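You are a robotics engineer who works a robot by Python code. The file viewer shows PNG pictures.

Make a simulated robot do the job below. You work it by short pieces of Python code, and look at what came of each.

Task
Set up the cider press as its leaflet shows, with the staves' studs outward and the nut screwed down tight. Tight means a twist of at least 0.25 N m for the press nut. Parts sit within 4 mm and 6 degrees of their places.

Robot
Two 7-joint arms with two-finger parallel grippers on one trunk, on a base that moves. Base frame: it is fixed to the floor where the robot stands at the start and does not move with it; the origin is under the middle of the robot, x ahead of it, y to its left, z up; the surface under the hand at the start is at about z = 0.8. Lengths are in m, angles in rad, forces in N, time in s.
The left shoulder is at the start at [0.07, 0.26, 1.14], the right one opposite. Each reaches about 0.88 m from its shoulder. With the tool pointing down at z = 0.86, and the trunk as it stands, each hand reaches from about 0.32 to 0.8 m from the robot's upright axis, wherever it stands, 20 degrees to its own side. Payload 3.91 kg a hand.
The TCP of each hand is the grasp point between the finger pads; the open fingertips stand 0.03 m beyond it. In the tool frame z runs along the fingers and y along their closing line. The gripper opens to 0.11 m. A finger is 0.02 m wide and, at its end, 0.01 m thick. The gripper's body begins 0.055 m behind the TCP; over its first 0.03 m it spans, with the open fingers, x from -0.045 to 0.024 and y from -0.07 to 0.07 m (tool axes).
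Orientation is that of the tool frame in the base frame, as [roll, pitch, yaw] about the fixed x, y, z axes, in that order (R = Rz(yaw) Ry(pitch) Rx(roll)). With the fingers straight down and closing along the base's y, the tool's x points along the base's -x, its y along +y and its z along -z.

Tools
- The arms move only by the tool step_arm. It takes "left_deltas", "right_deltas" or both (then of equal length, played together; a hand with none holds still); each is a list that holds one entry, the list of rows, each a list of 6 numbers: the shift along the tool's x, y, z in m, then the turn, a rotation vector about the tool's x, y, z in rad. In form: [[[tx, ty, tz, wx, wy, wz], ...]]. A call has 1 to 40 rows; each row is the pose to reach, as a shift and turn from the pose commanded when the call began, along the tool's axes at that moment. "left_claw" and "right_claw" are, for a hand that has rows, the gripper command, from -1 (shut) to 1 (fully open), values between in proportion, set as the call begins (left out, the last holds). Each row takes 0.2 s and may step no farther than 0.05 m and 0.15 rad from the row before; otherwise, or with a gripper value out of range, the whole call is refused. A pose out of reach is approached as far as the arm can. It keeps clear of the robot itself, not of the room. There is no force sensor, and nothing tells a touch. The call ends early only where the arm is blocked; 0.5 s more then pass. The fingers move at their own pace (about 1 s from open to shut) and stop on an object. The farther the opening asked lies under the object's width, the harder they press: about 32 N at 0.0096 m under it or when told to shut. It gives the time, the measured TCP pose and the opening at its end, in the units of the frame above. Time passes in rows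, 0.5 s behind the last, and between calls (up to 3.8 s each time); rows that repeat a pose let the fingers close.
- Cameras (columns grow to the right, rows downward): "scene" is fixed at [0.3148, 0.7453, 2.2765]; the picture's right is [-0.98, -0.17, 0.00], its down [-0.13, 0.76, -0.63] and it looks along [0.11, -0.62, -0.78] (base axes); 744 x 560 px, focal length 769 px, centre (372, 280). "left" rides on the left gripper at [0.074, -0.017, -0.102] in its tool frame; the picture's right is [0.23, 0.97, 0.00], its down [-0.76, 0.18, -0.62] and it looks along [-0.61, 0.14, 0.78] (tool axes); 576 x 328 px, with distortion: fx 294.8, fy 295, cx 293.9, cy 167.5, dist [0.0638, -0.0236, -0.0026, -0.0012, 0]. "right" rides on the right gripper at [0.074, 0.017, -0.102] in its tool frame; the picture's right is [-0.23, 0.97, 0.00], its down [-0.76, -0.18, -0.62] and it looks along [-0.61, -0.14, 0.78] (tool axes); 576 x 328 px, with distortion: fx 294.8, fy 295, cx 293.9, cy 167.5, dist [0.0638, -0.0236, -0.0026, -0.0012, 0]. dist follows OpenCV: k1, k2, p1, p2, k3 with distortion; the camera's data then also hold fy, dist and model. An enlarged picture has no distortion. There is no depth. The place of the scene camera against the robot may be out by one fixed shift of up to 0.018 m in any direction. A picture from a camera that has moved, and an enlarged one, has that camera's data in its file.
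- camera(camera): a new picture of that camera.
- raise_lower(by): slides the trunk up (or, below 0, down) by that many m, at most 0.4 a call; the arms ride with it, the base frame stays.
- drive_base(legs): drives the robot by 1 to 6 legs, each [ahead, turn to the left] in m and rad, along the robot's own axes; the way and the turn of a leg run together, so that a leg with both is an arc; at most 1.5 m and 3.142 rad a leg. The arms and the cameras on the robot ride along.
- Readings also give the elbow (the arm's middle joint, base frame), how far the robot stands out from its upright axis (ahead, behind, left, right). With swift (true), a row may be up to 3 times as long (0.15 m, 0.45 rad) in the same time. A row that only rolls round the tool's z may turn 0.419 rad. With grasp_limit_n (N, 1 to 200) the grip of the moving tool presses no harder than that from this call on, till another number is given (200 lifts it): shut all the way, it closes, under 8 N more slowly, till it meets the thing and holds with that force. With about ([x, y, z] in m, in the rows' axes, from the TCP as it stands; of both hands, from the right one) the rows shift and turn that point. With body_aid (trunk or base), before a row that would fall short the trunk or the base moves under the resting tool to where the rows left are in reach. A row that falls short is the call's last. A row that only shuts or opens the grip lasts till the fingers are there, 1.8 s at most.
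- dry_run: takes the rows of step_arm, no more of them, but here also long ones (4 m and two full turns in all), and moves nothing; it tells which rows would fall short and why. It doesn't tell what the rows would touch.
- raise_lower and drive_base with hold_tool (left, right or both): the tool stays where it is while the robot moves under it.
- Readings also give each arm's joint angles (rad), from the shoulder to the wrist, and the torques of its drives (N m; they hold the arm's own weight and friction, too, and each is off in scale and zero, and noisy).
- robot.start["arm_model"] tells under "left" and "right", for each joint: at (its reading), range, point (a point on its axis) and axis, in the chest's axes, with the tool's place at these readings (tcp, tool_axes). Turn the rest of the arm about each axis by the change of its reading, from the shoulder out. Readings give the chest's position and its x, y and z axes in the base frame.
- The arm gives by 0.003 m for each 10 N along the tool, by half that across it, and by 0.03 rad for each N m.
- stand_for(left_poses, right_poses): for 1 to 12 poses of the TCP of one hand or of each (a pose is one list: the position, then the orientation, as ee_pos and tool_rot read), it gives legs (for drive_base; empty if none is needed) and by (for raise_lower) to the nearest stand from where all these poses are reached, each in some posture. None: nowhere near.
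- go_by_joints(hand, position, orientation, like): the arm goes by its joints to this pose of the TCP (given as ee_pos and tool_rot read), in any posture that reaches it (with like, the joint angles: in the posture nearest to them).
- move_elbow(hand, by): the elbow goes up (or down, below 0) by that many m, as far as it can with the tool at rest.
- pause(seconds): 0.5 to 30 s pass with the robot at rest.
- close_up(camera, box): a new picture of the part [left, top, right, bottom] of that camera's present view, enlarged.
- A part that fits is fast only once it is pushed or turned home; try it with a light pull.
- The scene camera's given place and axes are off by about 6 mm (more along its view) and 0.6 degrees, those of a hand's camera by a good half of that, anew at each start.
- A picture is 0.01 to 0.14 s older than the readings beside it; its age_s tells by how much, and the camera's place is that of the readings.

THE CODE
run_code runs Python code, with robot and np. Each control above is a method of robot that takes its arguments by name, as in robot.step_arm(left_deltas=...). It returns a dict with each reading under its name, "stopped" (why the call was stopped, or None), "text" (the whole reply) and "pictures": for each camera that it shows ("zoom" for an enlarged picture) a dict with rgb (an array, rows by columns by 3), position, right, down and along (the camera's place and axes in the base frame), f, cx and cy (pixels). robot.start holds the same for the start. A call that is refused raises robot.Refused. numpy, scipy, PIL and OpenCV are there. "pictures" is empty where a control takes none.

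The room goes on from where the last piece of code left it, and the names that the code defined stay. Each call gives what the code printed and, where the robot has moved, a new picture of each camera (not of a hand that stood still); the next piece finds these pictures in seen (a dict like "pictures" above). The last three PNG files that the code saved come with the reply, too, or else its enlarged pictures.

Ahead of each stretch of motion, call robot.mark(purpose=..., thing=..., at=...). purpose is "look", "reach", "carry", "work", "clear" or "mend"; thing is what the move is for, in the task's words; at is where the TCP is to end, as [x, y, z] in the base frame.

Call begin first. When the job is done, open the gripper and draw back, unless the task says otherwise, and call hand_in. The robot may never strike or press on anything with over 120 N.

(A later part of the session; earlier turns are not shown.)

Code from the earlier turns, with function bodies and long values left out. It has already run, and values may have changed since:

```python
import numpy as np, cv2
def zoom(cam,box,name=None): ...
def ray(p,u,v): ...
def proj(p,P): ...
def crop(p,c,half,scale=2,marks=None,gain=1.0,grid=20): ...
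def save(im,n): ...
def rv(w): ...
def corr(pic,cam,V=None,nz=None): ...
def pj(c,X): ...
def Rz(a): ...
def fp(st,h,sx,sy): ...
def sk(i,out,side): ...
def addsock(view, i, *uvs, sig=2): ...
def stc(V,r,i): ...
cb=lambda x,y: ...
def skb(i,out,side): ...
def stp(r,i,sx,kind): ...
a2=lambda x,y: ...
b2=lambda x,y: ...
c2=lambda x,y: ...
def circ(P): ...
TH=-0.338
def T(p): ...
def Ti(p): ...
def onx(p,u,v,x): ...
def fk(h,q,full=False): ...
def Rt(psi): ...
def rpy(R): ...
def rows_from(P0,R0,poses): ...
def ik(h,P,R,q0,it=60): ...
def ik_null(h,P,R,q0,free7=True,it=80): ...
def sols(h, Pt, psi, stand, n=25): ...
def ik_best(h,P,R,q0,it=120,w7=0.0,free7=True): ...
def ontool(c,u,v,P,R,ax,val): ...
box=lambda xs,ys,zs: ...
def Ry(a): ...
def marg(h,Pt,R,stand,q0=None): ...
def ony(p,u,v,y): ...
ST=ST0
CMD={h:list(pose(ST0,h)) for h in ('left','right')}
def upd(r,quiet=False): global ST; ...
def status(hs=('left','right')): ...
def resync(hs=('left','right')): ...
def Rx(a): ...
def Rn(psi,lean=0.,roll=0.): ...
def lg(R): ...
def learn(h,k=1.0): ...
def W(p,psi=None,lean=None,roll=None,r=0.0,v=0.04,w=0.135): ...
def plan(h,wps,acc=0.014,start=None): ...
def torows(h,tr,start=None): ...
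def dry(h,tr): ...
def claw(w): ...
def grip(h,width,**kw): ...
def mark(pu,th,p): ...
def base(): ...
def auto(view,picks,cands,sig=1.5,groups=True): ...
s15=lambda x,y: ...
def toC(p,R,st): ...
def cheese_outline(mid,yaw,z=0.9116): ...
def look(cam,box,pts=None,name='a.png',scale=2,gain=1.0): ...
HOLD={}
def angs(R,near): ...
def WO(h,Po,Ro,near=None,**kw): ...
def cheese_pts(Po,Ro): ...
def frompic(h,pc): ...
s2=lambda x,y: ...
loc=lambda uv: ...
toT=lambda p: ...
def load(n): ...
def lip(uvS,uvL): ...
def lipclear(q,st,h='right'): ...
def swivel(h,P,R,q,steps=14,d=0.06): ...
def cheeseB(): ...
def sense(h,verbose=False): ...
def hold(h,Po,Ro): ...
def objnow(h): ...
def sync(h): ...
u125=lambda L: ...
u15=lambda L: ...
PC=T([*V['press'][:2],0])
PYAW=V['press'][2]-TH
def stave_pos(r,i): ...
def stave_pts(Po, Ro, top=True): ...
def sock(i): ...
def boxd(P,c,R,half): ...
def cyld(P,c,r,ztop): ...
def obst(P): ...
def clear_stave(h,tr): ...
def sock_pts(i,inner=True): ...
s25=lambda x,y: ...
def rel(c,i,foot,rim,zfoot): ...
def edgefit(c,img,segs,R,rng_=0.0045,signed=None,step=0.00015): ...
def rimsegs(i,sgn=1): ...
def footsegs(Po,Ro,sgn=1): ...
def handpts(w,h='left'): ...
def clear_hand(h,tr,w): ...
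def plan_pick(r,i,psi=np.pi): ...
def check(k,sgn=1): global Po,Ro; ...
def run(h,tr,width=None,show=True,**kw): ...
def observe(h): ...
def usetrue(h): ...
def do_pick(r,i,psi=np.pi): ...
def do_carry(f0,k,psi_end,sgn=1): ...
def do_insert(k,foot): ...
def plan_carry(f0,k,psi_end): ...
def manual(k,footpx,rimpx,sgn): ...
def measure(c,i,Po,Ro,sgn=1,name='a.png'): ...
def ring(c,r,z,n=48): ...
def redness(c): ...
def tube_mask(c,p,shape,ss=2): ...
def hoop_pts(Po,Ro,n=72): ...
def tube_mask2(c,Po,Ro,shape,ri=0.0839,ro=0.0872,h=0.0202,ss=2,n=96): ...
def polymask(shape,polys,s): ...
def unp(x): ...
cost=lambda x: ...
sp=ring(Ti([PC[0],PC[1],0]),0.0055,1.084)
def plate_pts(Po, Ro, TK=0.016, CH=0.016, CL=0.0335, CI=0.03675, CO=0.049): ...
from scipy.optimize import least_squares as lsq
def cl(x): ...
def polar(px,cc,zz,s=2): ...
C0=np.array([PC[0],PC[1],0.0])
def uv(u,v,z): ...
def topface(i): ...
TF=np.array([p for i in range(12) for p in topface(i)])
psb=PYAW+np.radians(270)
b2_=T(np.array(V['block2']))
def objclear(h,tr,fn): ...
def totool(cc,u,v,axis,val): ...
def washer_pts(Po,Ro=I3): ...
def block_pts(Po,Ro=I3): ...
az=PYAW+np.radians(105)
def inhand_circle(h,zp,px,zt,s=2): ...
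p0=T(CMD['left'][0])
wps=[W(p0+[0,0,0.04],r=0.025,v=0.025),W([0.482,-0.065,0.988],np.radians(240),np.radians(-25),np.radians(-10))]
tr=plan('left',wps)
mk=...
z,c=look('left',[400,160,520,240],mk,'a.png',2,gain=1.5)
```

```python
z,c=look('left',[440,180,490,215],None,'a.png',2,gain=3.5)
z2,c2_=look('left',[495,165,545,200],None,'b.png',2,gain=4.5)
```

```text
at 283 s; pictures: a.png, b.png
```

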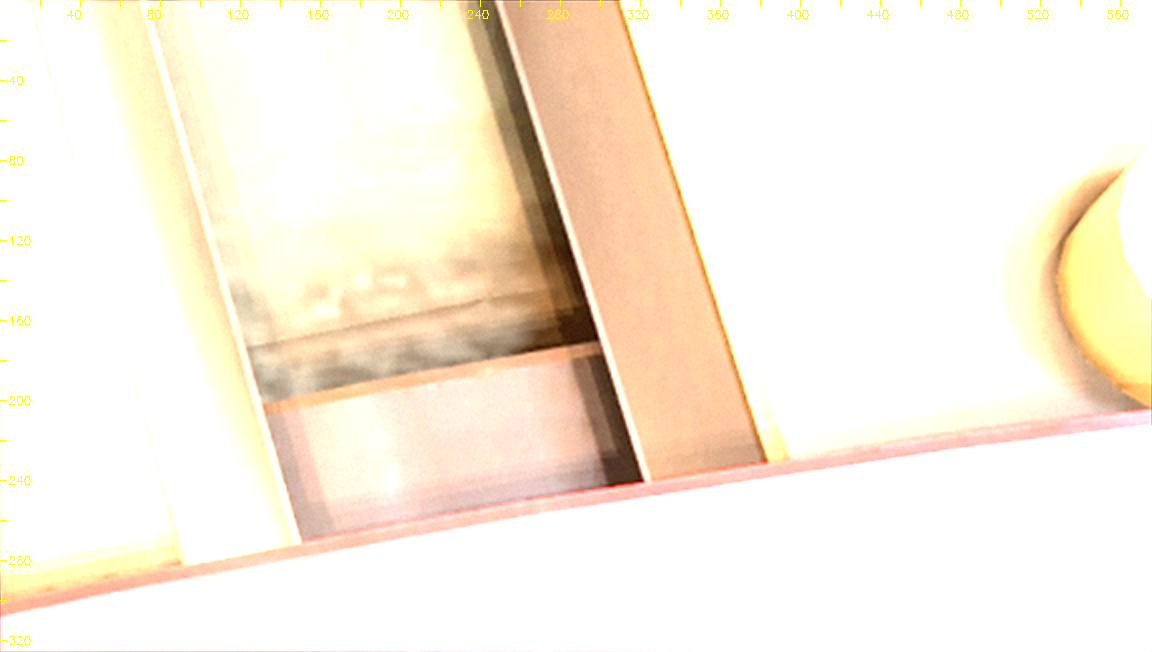

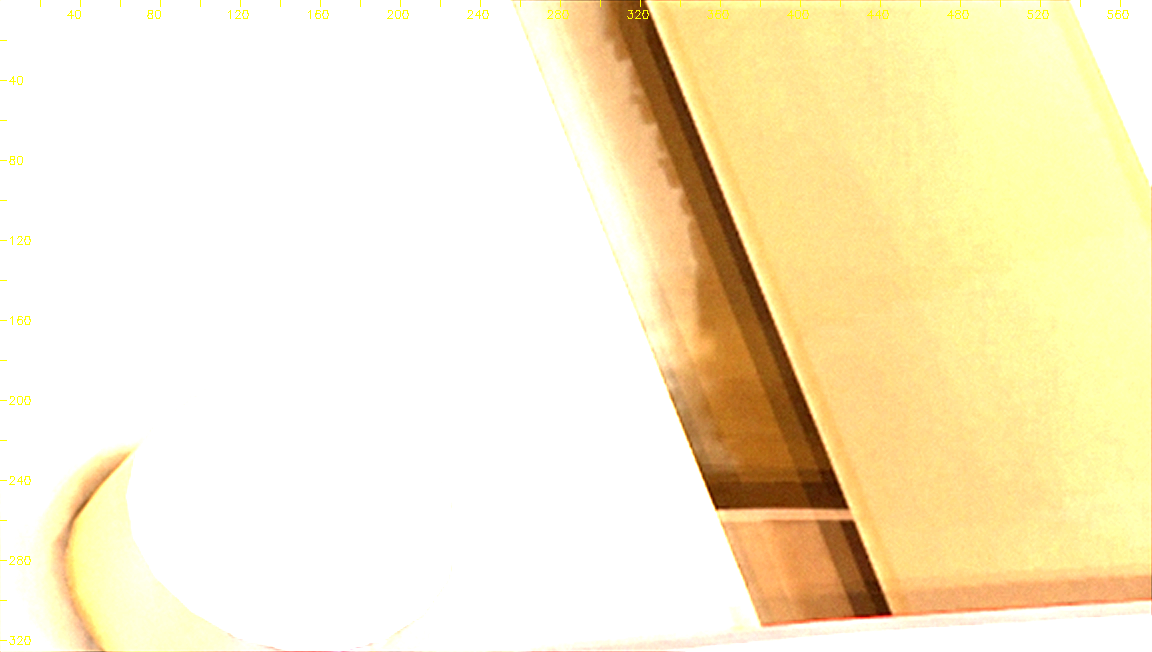

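```python
for i,nm in enumerate(['ML0','ML2','ML3']):
    M=globals()[nm]; H,Wd=M['rgb'].shape[:2]; print(nm,H,Wd,T(np.array(M['position'])).round(3),M['f'])
    save(crop(M,(Wd//2,H//2),(Wd//2,H//2),1100/Wd,None,gain=1.2,grid=50),'abc'[i]+'.png')
```

```text
ML0 880 1680 [0.307 0.07  1.318] 1179.2
ML2 860 1544 [0.676 0.129 1.232] 1179.2
ML3 640 1544 [0.588 0.118 1.233] 1179.2
at 283 s; pictures: a.png, b.png, c.png
```

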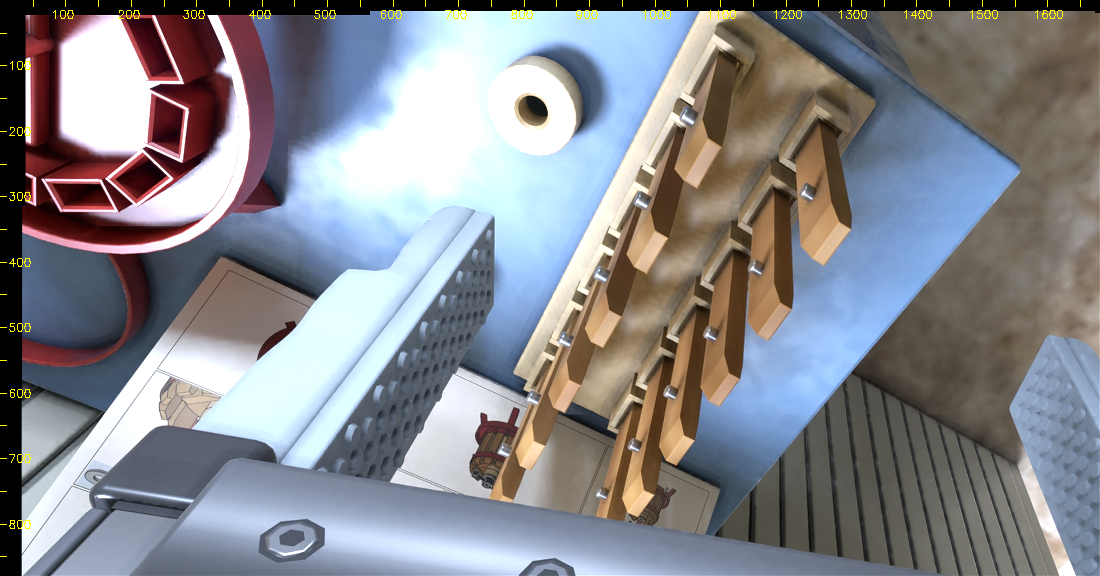

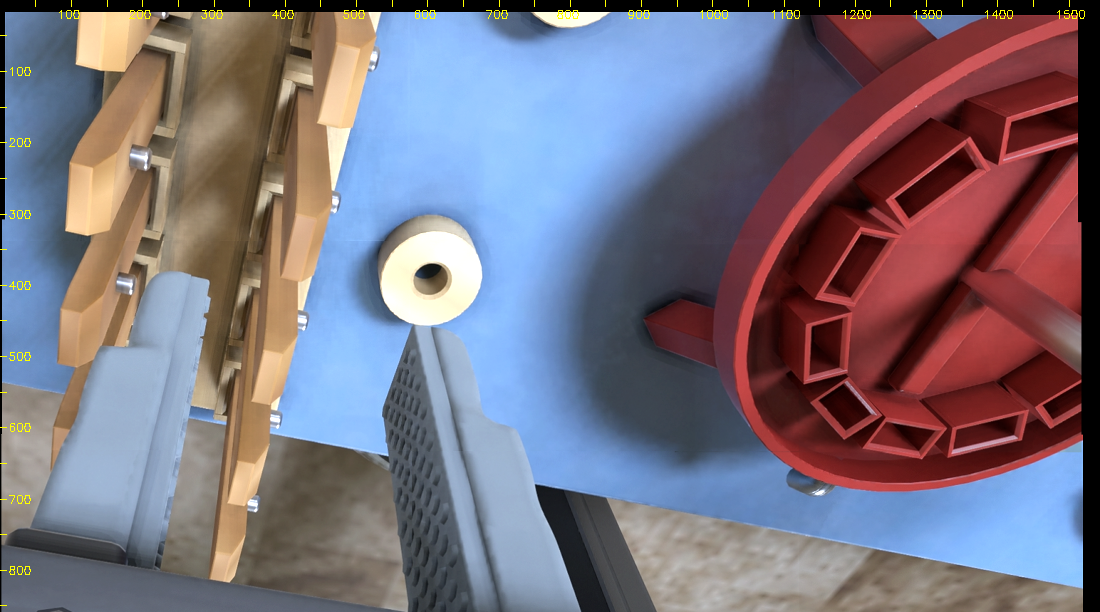

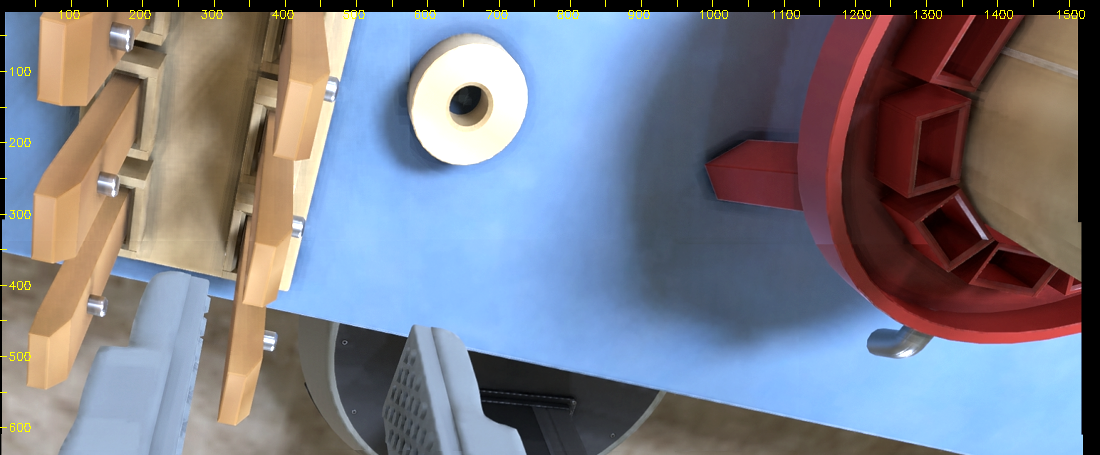

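```python
z4,c4=look('scene',[225,215,305,320],None,'a.png',1,gain=2.0)
cor=np.array([(614,490),(876,184),(1071,481),(821,786)])/2
rays=np.array([ray(c4,*q) for q in cor]); o=np.array(c4['position'])
A=np.stack([rays[0],-rays[1],rays[2],-rays[3]],1); s=np.linalg.svd(A)[2][-1]; s=s/s.mean()*1.7
Pq=o+rays*s[:,None]; ex=Pq[1]-Pq[0]; ey=Pq[3]-Pq[0]; print(np.linalg.norm(ex),np.linalg.norm(ey),np.degrees(np.arccos(ex@ey/np.linalg.norm(ex)/np.linalg.norm(ey))),T(ex),T(ey))
z5=zoom('scene',[258,228,306,292]); c5=corr(z5,'scene')
Wp=1000; Hp=int(Wp*np.linalg.norm(ey)/np.linalg.norm(ex))
Hh=cv2.getPerspectiveTransform(proj(c5,Pq).astype(np.float32),np.float32([[0,0],[Wp,0],[Wp,Hp],[0,Hp]]))
P8=cv2.warpPerspective(z5['rgb'],Hh,(Wp,Hp),flags=cv2.INTER_CUBIC)
save(crop({'rgb':P8},(500,Hp-330),(420,330),1.7,None,gain=1.3),'a.png')
```

```text
0.08974725878781153 0.08336238428546223 91.57728597356248 [-0.0044 -0.0893  0.0074] [-0.0398 -0.0018 -0.0732]
at 283 s; pictures: a.png
```

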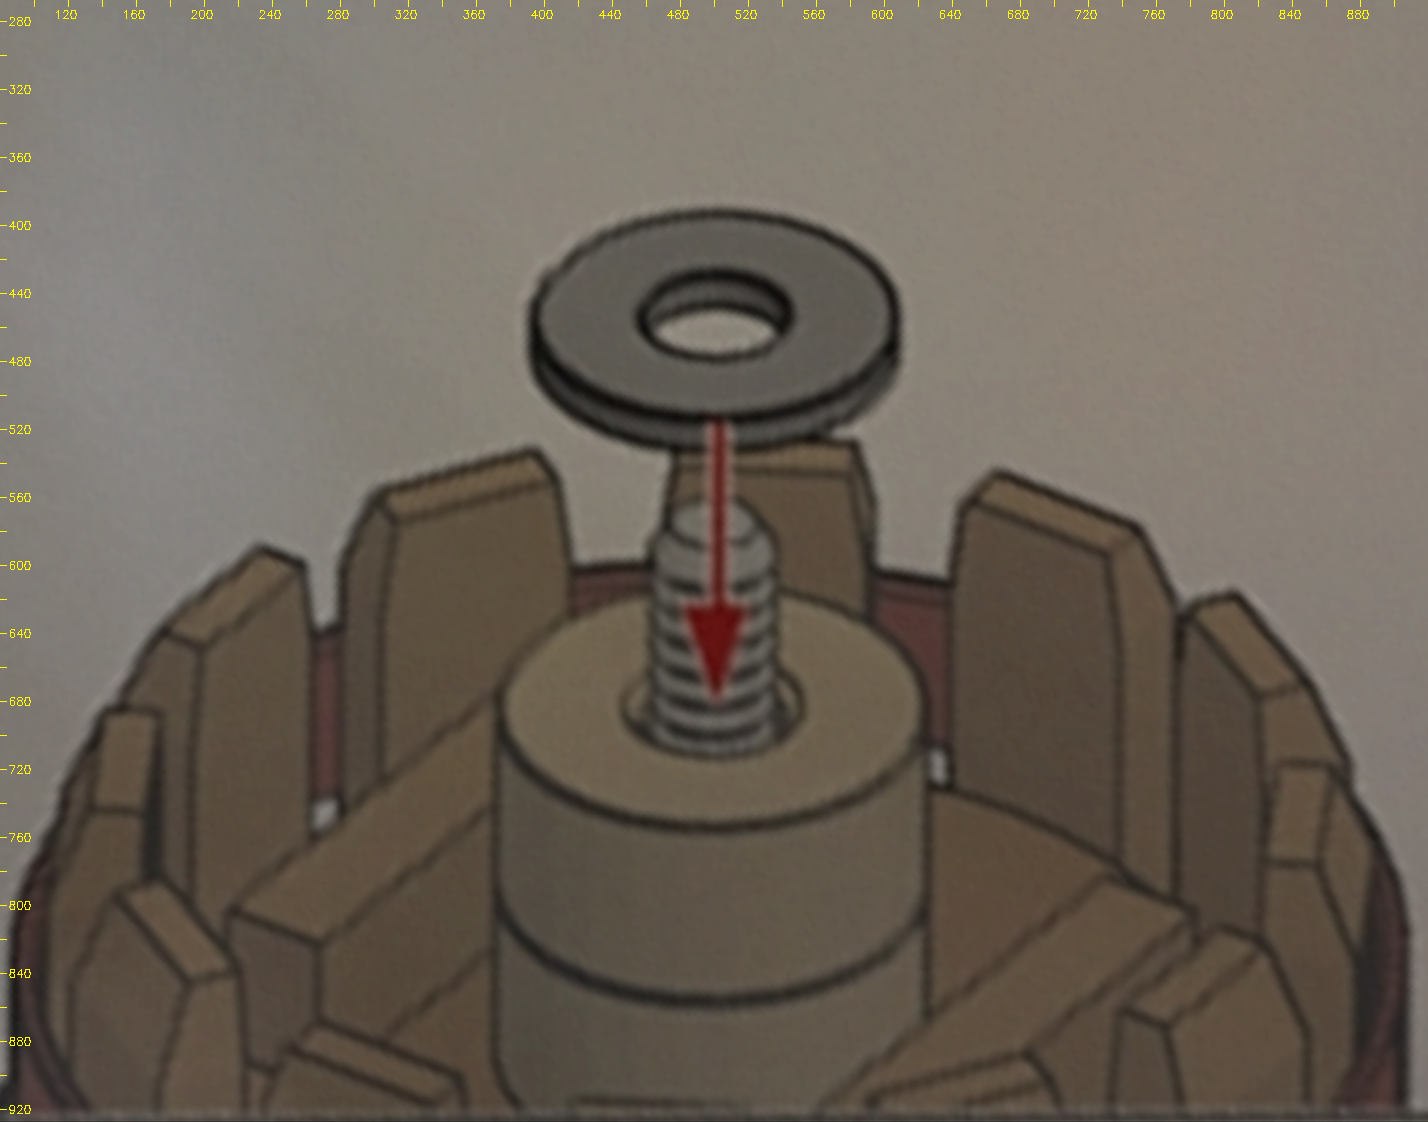

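```python
print(observe('left')); usetrue('left')
Rb=Rz(TH).T@Rn(psb,0,0)@HOLD['left'][1]; Rb=Rz(lg(Rb)[2]); HB=0.0228
wps=[W([0.505,-0.085,1.13],r=0.06),WO('left',np.array([PC[0],PC[1],1.142]),Rb,near=psb,r=0.02,v=0.035),WO('left',np.array([PC[0],PC[1],1.084+HB+0.007]),Rb,near=psb,v=0.012)]
wps[0]['a']=[np.radians(260),np.radians(-6),np.radians(-2)]
tr=plan('left',wps); print(len(tr),dry('left',tr)); print(clear_hand('left',tr,0.054)); print(objclear('left',tr,block_pts))
```

```text
(array([ 0.5, -1.2, -0.6]), array([3.6, 1.8, 2.5]))
11 every row is in reach
[('s4', 0.051), ('s4', 0.048), ('s4', 0.043), ('s4', 0.039), ('s4', 0.047), ('s3', 0.058), ('spindle', 0.047), ('spindle', 0.036), ('spindle', 0.038), ('spindle', 0.026), ('spindle', 0.022)]
[('s4', 0.06), ('s4', 0.057), ('s4', 0.051), ('s4', 0.045), ('s4', 0.046), ('s4', 0.054), ('spindle', 0.042), ('spindle', 0.031), ('spindle', 0.033), ('spindle', 0.024), ('spindle', 0.02)]
at 283 s; pictures: scene
```

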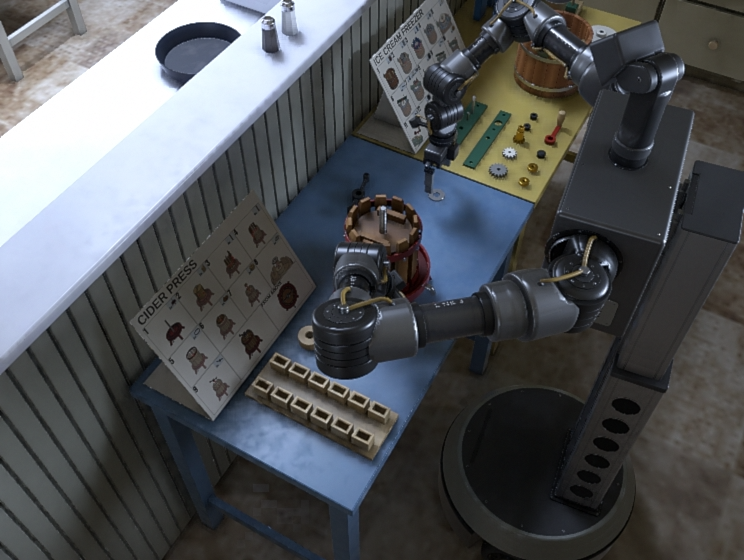

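```python
mark('carry','block',[PC[0],PC[1],1.045]); run('left',tr); print(observe('left'))
Po,Ro=objnow('left'); print(Po,lg(Ro@Rb.T))
z,c=look('left',[130,0,470,200],np.r_[block_pts(Po,Ro),sp,TF,plate_pts(np.array([PC[0]-0.0005,PC[1]-0.0005,1.011]),Rz(PYAW+0.008),CH=0.018)],'a.png',2)
z2,c2_=look('scene',[355,175,415,235],np.r_[block_pts(Po,Ro),sp],'c.png',1)
```

```text
11 rows
left T [ 0.5829 -0.2111  1.1252] err mm [-2.2  3.  -0.1] mrad [-2.1 -0.9 -4.3] w 0.0526 q [ 2.02  0.   -1.91  1.63 -1.2   0.43  1.54] tau [18.75, 3.05, 8.76, -2.13, 0.06, -0.17, 0.03]
t 285.8 base [-0.0045, -0.2928, -0.22] chest [-0.0071, -0.2953, 1.2935]
(array([-1.5,  1.1, -1. ]), array([-1.6, -1.8, -5.8]))
[ 0.5842 -0.2113  1.1128] [-0.0016 -0.0018 -0.0058]
at 286 s; pictures: scene, left, a.png, c.png
```

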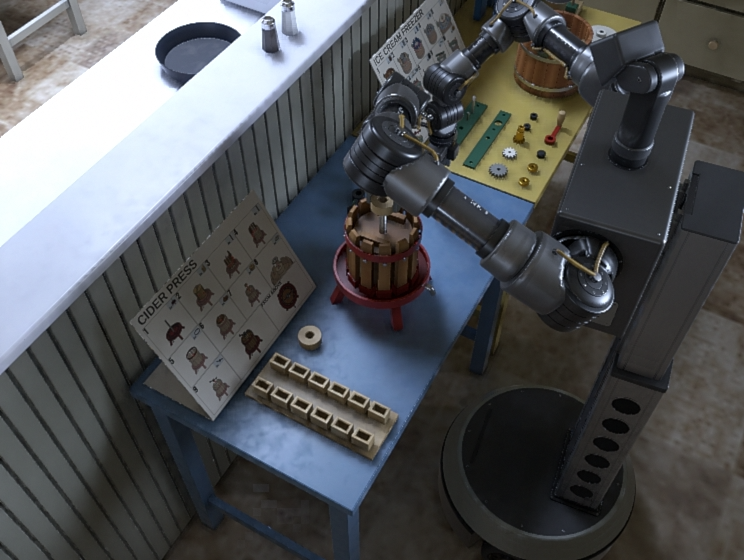

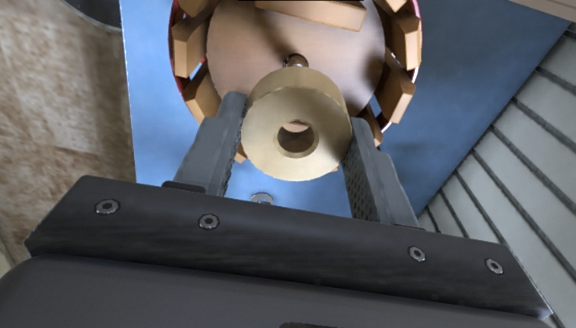

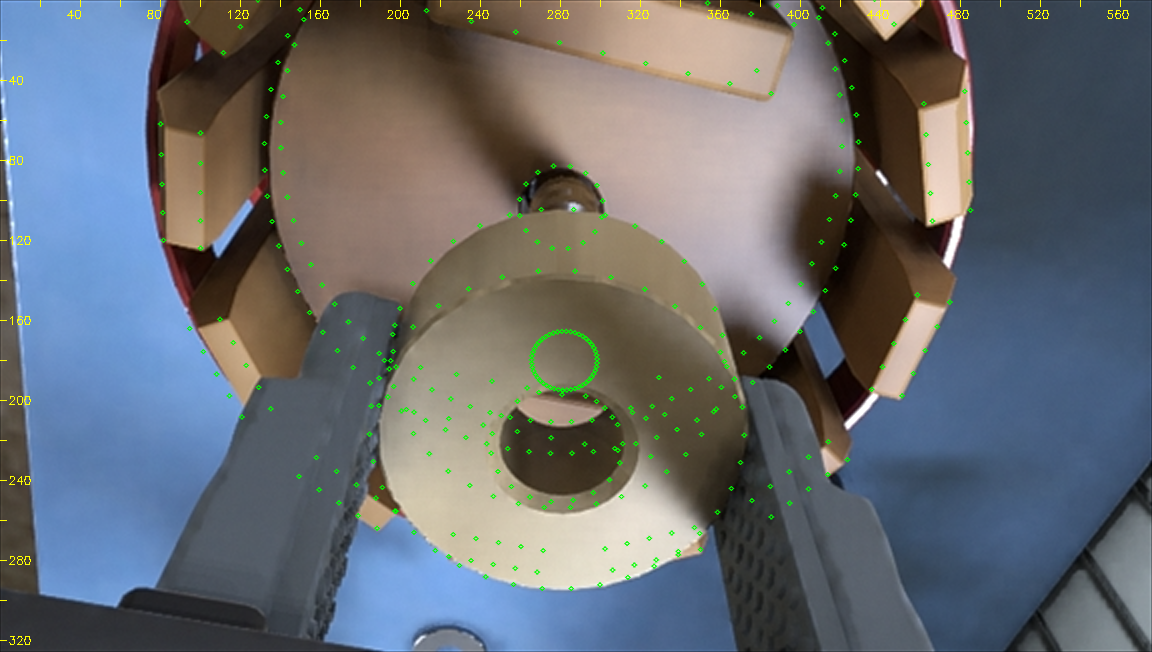

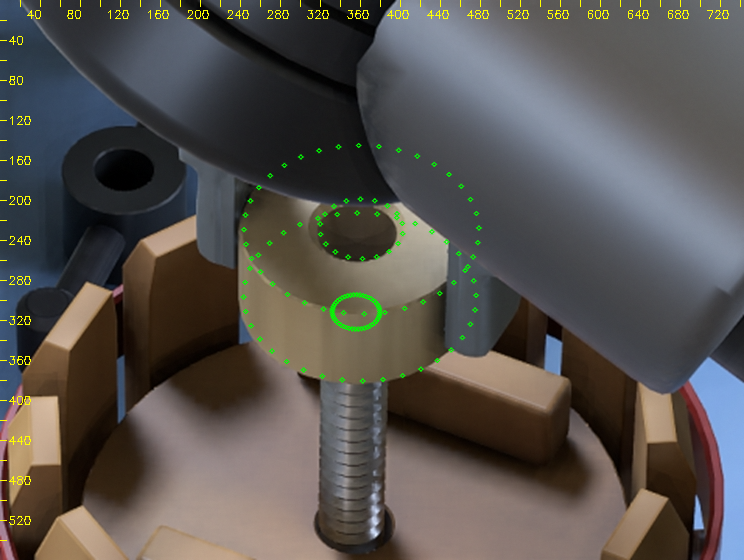

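```python
pc0=T(CMD['left'][0]); d=np.array([0.0006,-0.0009,0]); dz=1.0332-1.1130
wps=[W(pc0+d+[0,0,-0.005],r=0.003,v=0.005),W(pc0+d+[0,0,-0.03],r=0.003,v=0.009),W(pc0+d+[0,0,dz+0.008],r=0.003,v=0.014),W(pc0+d+[0,0,dz],v=0.005)]
tr=plan('left',wps,acc=0.006); run('left',tr)
Po,Ro=objnow('left'); print(Po,lg(Ro@Rb.T))
z,c=look('left',[130,0,470,200],np.r_[block_pts(Po,Ro),sp,TF],'a.png',2)
z2,c2_=look('scene',[355,195,415,255],np.r_[block_pts(Po,Ro),sp],'c.png',1)
```

```text
10 rows
left T [ 0.5857 -0.2129  1.0461] err mm [-0.4  1.3  0.6] mrad [-2.1 -0.9 -4.3] w 0.0526 q [ 1.88 -0.02 -1.99  1.62 -1.13  0.29  1.56] tau [19.28, 2.38, 9.35, -1.27, 0.12, -0.06, 0.11]
t 288.2 base [-0.0045, -0.2928, -0.22] chest [-0.0069, -0.2951, 1.2934]
[ 0.5858 -0.2125  1.0342] [-0.0015 -0.0012 -0.0057]
at 288 s; pictures: scene, left, a.png, c.png
```

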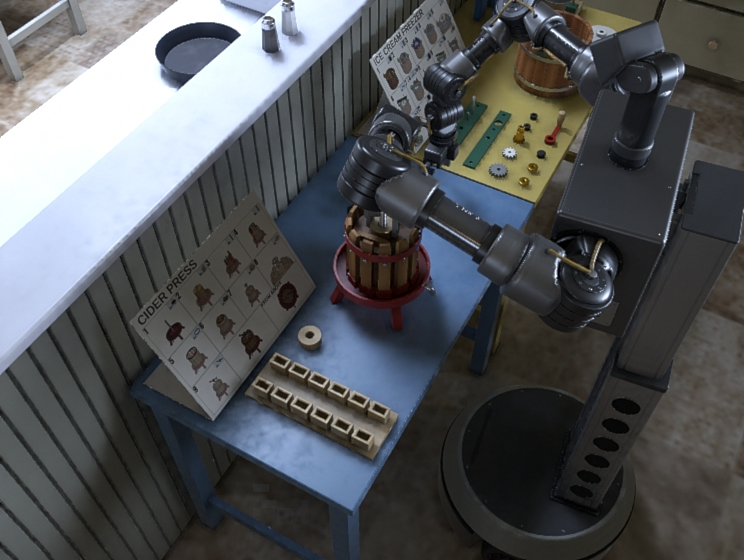

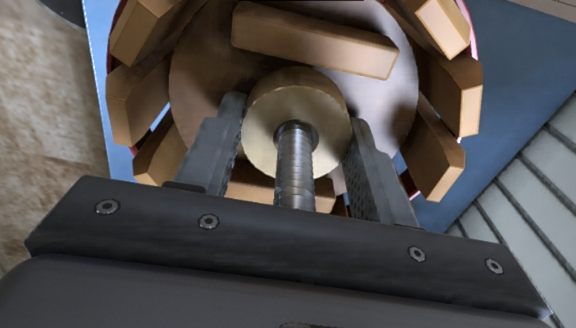

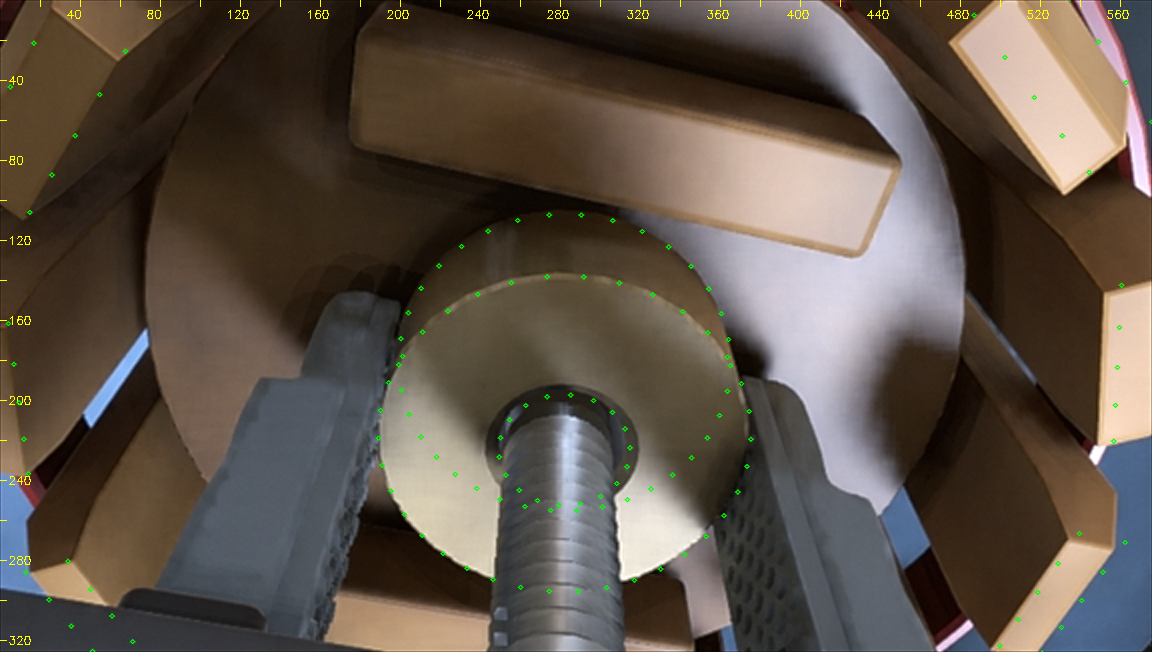

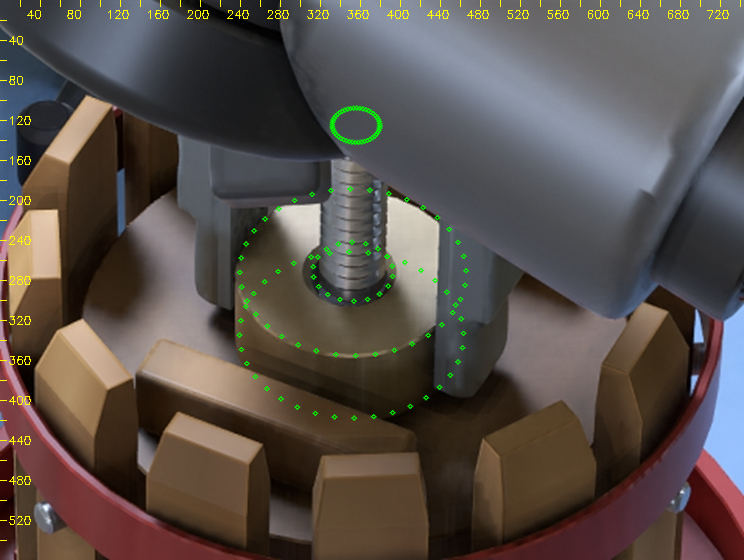

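```python
mark('clear','block',T(CMD['left'][0])); grip('left',0.078)
z2,c2_=look('scene',[355,195,415,255],np.r_[block_pts(Po,Ro),sp],'c.png',1)
print(observe('left')); usetrue('left'); p0=T(CMD['left'][0]); g2=np.array([b2_[0],b2_[1]+0.0008,0.8365])
wps=[W([p0[0],p0[1],1.125],psb,0,0,r=0.03,v=0.025),W([b2_[0]-0.015,b2_[1]-0.02,1.11],r=0.08),W([g2[0],g2[1],0.95],r=0.03),W([g2[0],g2[1],0.875],r=0.005,v=0.03),W(g2,psb,0,0,v=0.012)]
tr=plan('left',wps); print(len(tr),dry('left',tr)); print(clear_hand('left',tr,0.078))
```

```text
1 rows
left T [ 0.5859 -0.2131  1.0459] err mm [-0.3  1.1  0.4] mrad [-0.1 -1.4 -0.3] w 0.0775 q [ 1.88 -0.02 -1.99  1.62 -1.13  0.29  1.56] tau [19.57, 1.57, 9.12, -1.83, 0.14, -0.14, 0.14]
t 289.0 base [-0.0045, -0.2928, -0.22] chest [-0.0069, -0.2951, 1.2934]
(array([-0.3,  1. , -0. ]), array([ 0. ,  0.7, -0.4]))
19 every row is in reach
[('s0', 0.015), ('s0', 0.021), ('s0', 0.025), ('spindle', 0.027), ('spindle', 0.036), ('s3', 0.038), ('s3', 0.045), ('s3', 0.067), ('s3', 0.09), ('s2', 0.099), ('s2', 0.089), ('tray', 0.089), ('tray', 0.083), ('rack', 0.08), ('tray', 0.068), ('tray', 0.062), ('tray', 0.059), ('tray', 0.058), ('tray', 0.058)]
at 289 s; pictures: scene, left, c.png
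```

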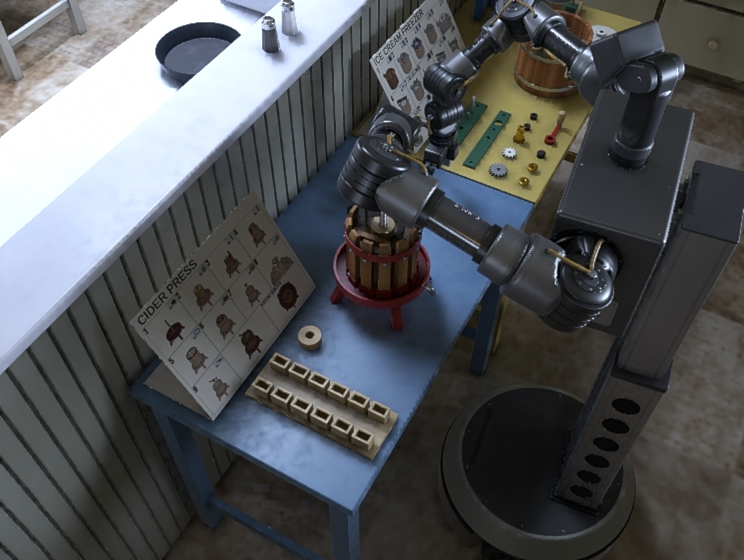

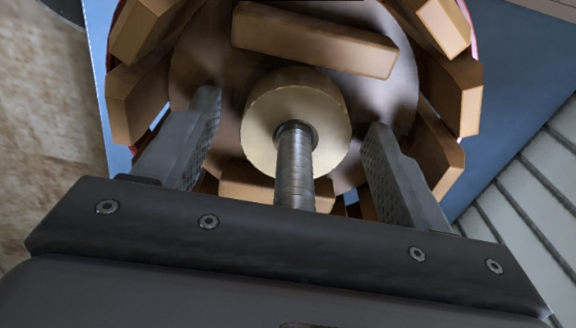

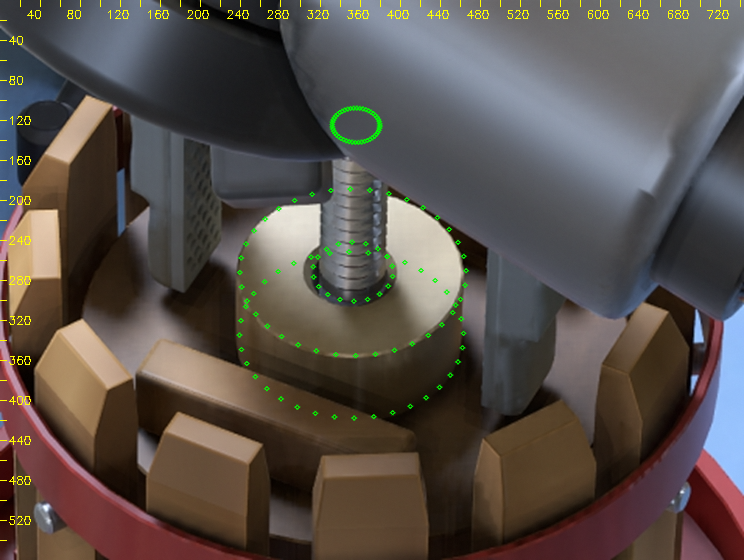

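```python
mark('reach','block',g2); run('left',tr); print(observe('left'))
z,c=look('left',[150,20,450,200],block_pts(b2_),'a.png',1)
z2,c2_=look('scene',[335,185,429,265],np.r_[block_pts(np.array([PC[0],PC[1],1.0338])),sp,TF],'c.png',1)
```

```text
19 rows
left T [0.657  0.0017 0.838 ] err mm [-0.4  0.3  1.5] mrad [-0.1 -0.4 -0.3] w 0.0775 q [ 1.47  0.26 -2.19  1.16 -0.94  0.15  0.9 ] tau [21.26, 0.18, 7.12, -1.17, 0.15, -0.06, -0.01]
t 293.3 base [-0.0045, -0.2928, -0.22] chest [-0.0063, -0.2947, 1.2905]
(array([0. , 0.5, 0.7]), array([-0.5,  0.2, -1.4]))
at 293 s; pictures: scene, left, a.png, c.png
```

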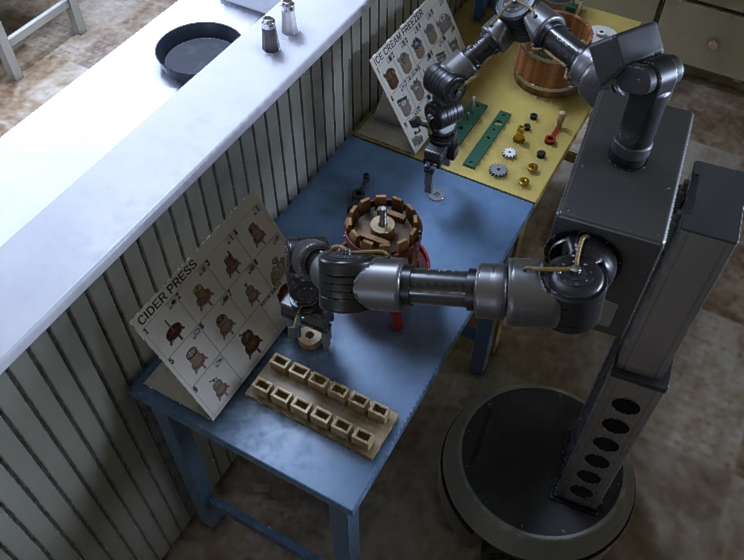

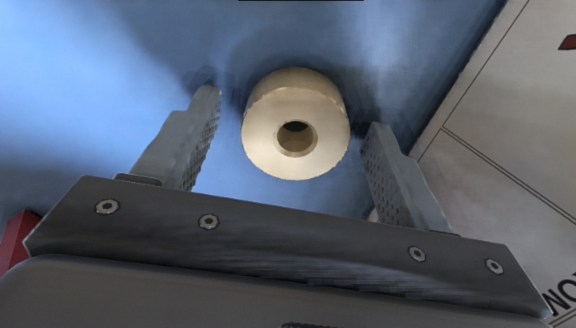

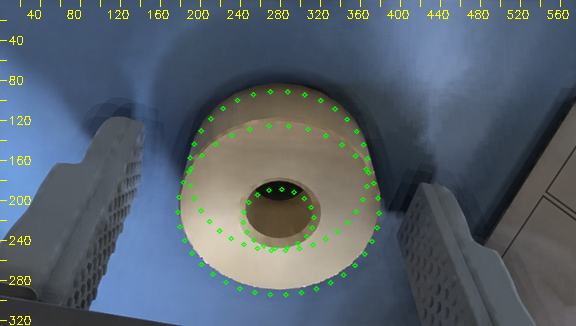

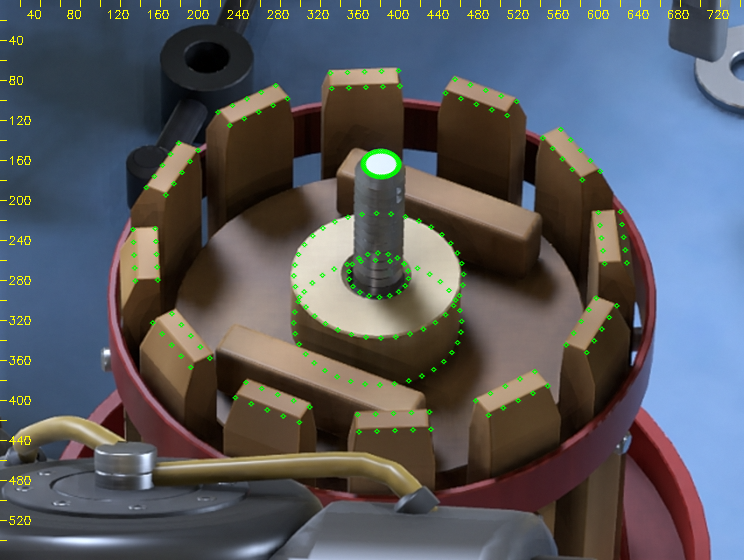

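```python
grip('left',0.04)
z,c=look('left',[150,20,450,200],None,'b.png',2)
HOLD['left']=(np.array([0.0010,-0.0002,0.0127]),HOLD['left'][1])
if 0.05<ST['left_width']<0.056:
    usetrue('left'); p0=T(CMD['left'][0])
    wps=[W(p0+[0,0,0.04],r=0.02,v=0.025),W([p0[0]-0.015,p0[1]-0.02,1.13],r=0.08),WO('left',np.array([PC[0],PC[1],1.142]),Rb,near=psb,r=0.02,v=0.035),WO('left',np.array([PC[0],PC[1],1.084+HB+0.007]),Rb,near=psb,v=0.012)]
    tr=plan('left',wps); print(len(tr),dry('left',tr)); oc=objclear('left',tr,block_pts); ch=clear_hand('left',tr,0.054); print(oc,ch)
    if min(x[1] for x in oc+ch)>0.018:
        mark('carry','block',[PC[0],PC[1],1.069]); run('left',tr); print(observe('left'))
        Po,Ro=objnow('left'); print(Po,lg(Ro@Rb.T))
        z,c=look('left',[130,0,470,200],np.r_[block_pts(Po,Ro),sp,TF],'a.png',2)
        z2,c2_=look('scene',[355,175,415,235],np.r_[block_pts(Po,Ro),sp],'c.png',1)
```

```text
1 rows
left T [0.6572 0.0013 0.8375] err mm [-0.4 -0.1  1. ] mrad [-0.1 -0.4 -0.3] w 0.0515 q [ 1.47  0.26 -2.19  1.16 -0.94  0.15  0.9 ] tau [22.25, -0.85, 7.7, -0.72, 0.08, -0.09, 0.11]
t 294.1 base [-0.0045, -0.2928, -0.22] chest [-0.0063, -0.2946, 1.2905]
16 every row is in reach
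[('rack', 0.057), ('rack', 0.057), ('rack', 0.062), ('tray', 0.074), ('tray', 0.079), ('tray', 0.101), ('s2', 0.1), ('s2', 0.09), ('s2', 0.074), ('s2', 0.06), ('s3', 0.058), ('spindle', 0.044), ('spindle', 0.032), ('spindle', 0.033), ('spindle', 0.024), ('spindle', 0.02)] [('tray', 0.058), ('tray', 0.062), ('tray', 0.078), ('tray', 0.08), ('s2', 0.086), ('s2', 0.086), ('s2', 0.102), ('s3', 0.098), ('s3', 0.083), ('s3', 0.069), ('s3', 0.062), ('spindle', 0.056), ('spindle', 0.041), ('spindle', 0.039), ('spindle', 0.027), ('spindle', 0.023)]
16 rows
left T [ 0.585  -0.2124  1.1271] err mm [-0.5  1.2  0.6] mrad [-0.1 -1.4 -0.3] w 0.0515 q [ 2.02  0.   -1.91  1.62 -1.21  0.43  1.54] tau [19.19, 2.45, 9.1, -2.19, 0.01, -0.13, 0.11]
t 297.8 base [-0.0045, -0.2928, -0.22] chest [-0.0062, -0.2963, 1.2942]
(array([-0.3,  0.6, -0.1]), array([ 0. , -0.9, -1.3]))
[ 0.5854 -0.2118  1.1137] [ 0.     -0.0009 -0.0013]
at 298 s; pictures: scene, left, b.png, a.png, c.png
```

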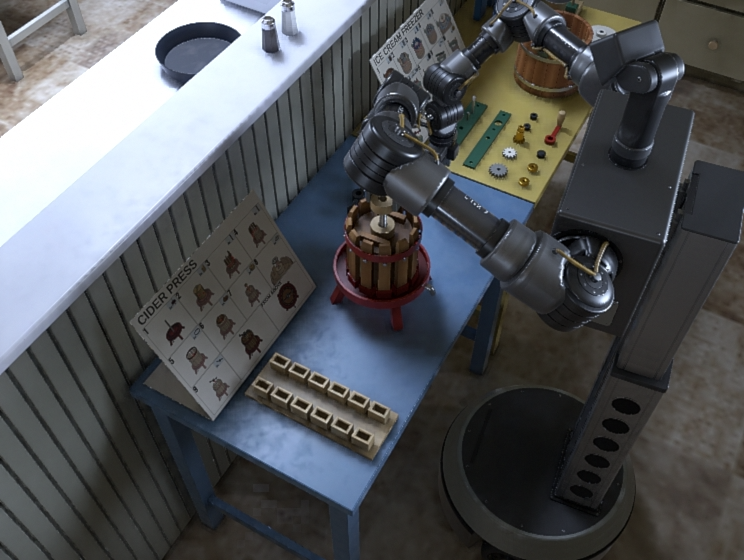

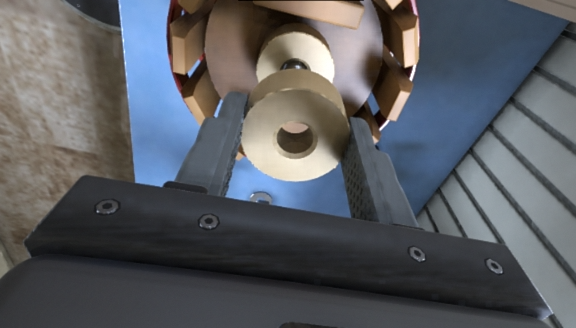

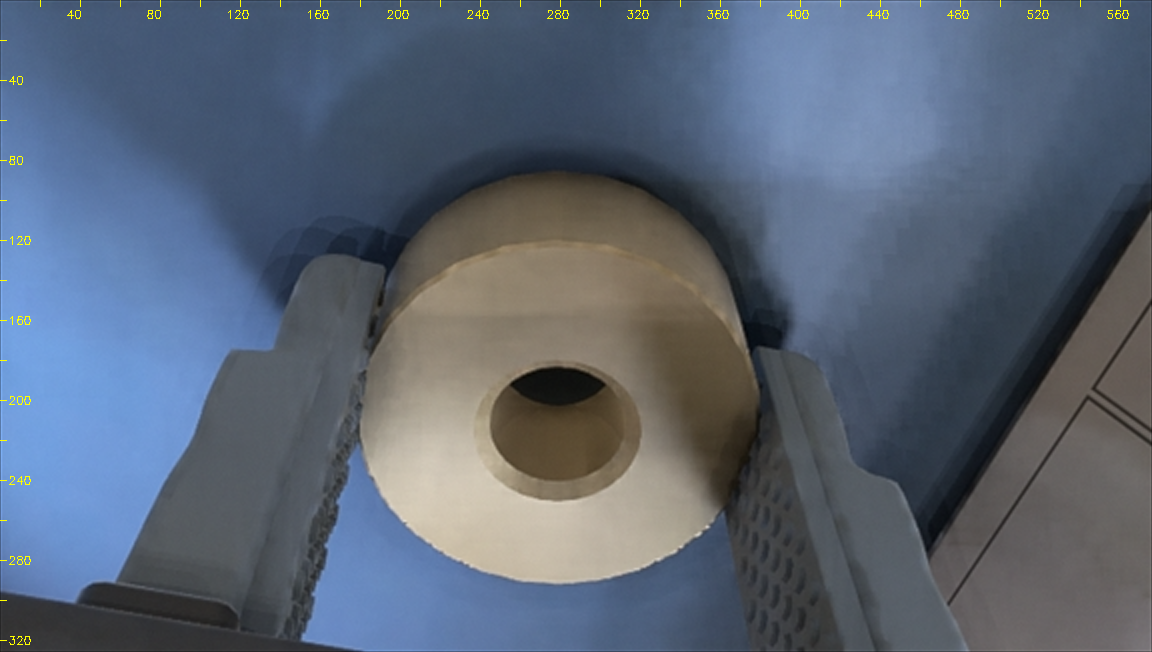

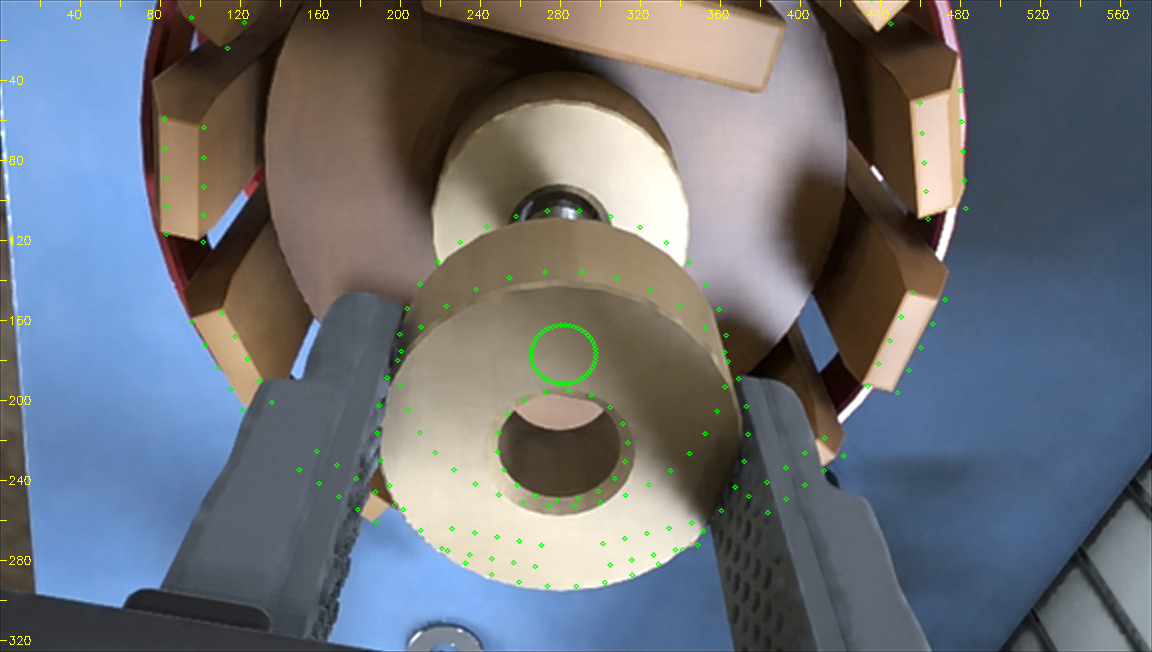

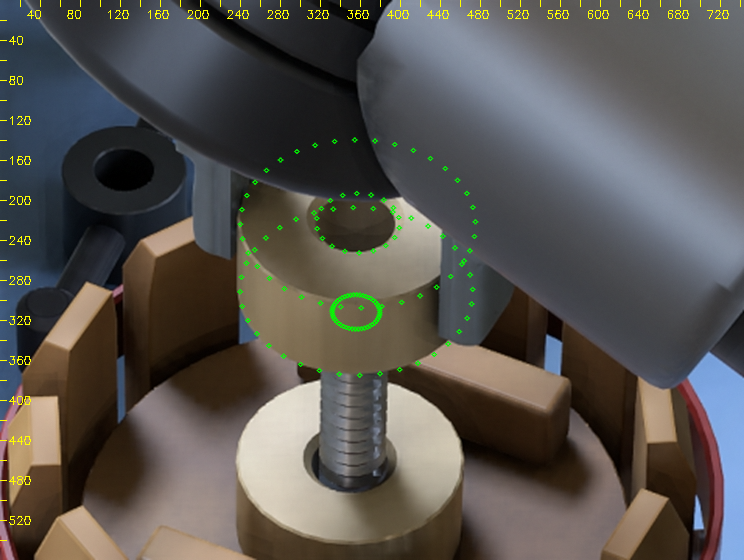

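```python
pc0=T(CMD['left'][0]); d=np.array([-0.0004,0.0001,0]); dz=1.0558-1.1137
wps=[W(pc0+d+[0,0,-0.025],r=0.003,v=0.009),W(pc0+d+[0,0,dz+0.008],r=0.003,v=0.014),W(pc0+d+[0,0,dz],v=0.005)]
tr=plan('left',wps,acc=0.006); run('left',tr)
Po,Ro=objnow('left'); print(Po,lg(Ro@Rb.T))
z,c=look('left',[130,0,470,200],np.r_[block_pts(Po,Ro),sp,TF],'a.png',1)
z2,c2_=look('scene',[355,195,415,255],np.r_[block_pts(Po,Ro),sp],'c.png',1)
```

```text
8 rows
left T [ 0.5847 -0.2117  1.0719] err mm [-0.3  1.7  3.3] mrad [ 1.8 -2.  -0.3] w 0.0516 q [ 1.93 -0.01 -1.96  1.63 -1.15  0.34  1.56] tau [15.11, 0.65, 7.25, -1.19, 0.25, -0.07, 0.03]
t 299.7 base [-0.0045, -0.2928, -0.22] chest [-0.0066, -0.2952, 1.2918]
[ 0.5851 -0.2108  1.059 ] [ 0.0018 -0.0012 -0.0021]
at 300 s; pictures: scene, left, a.png, c.png
```

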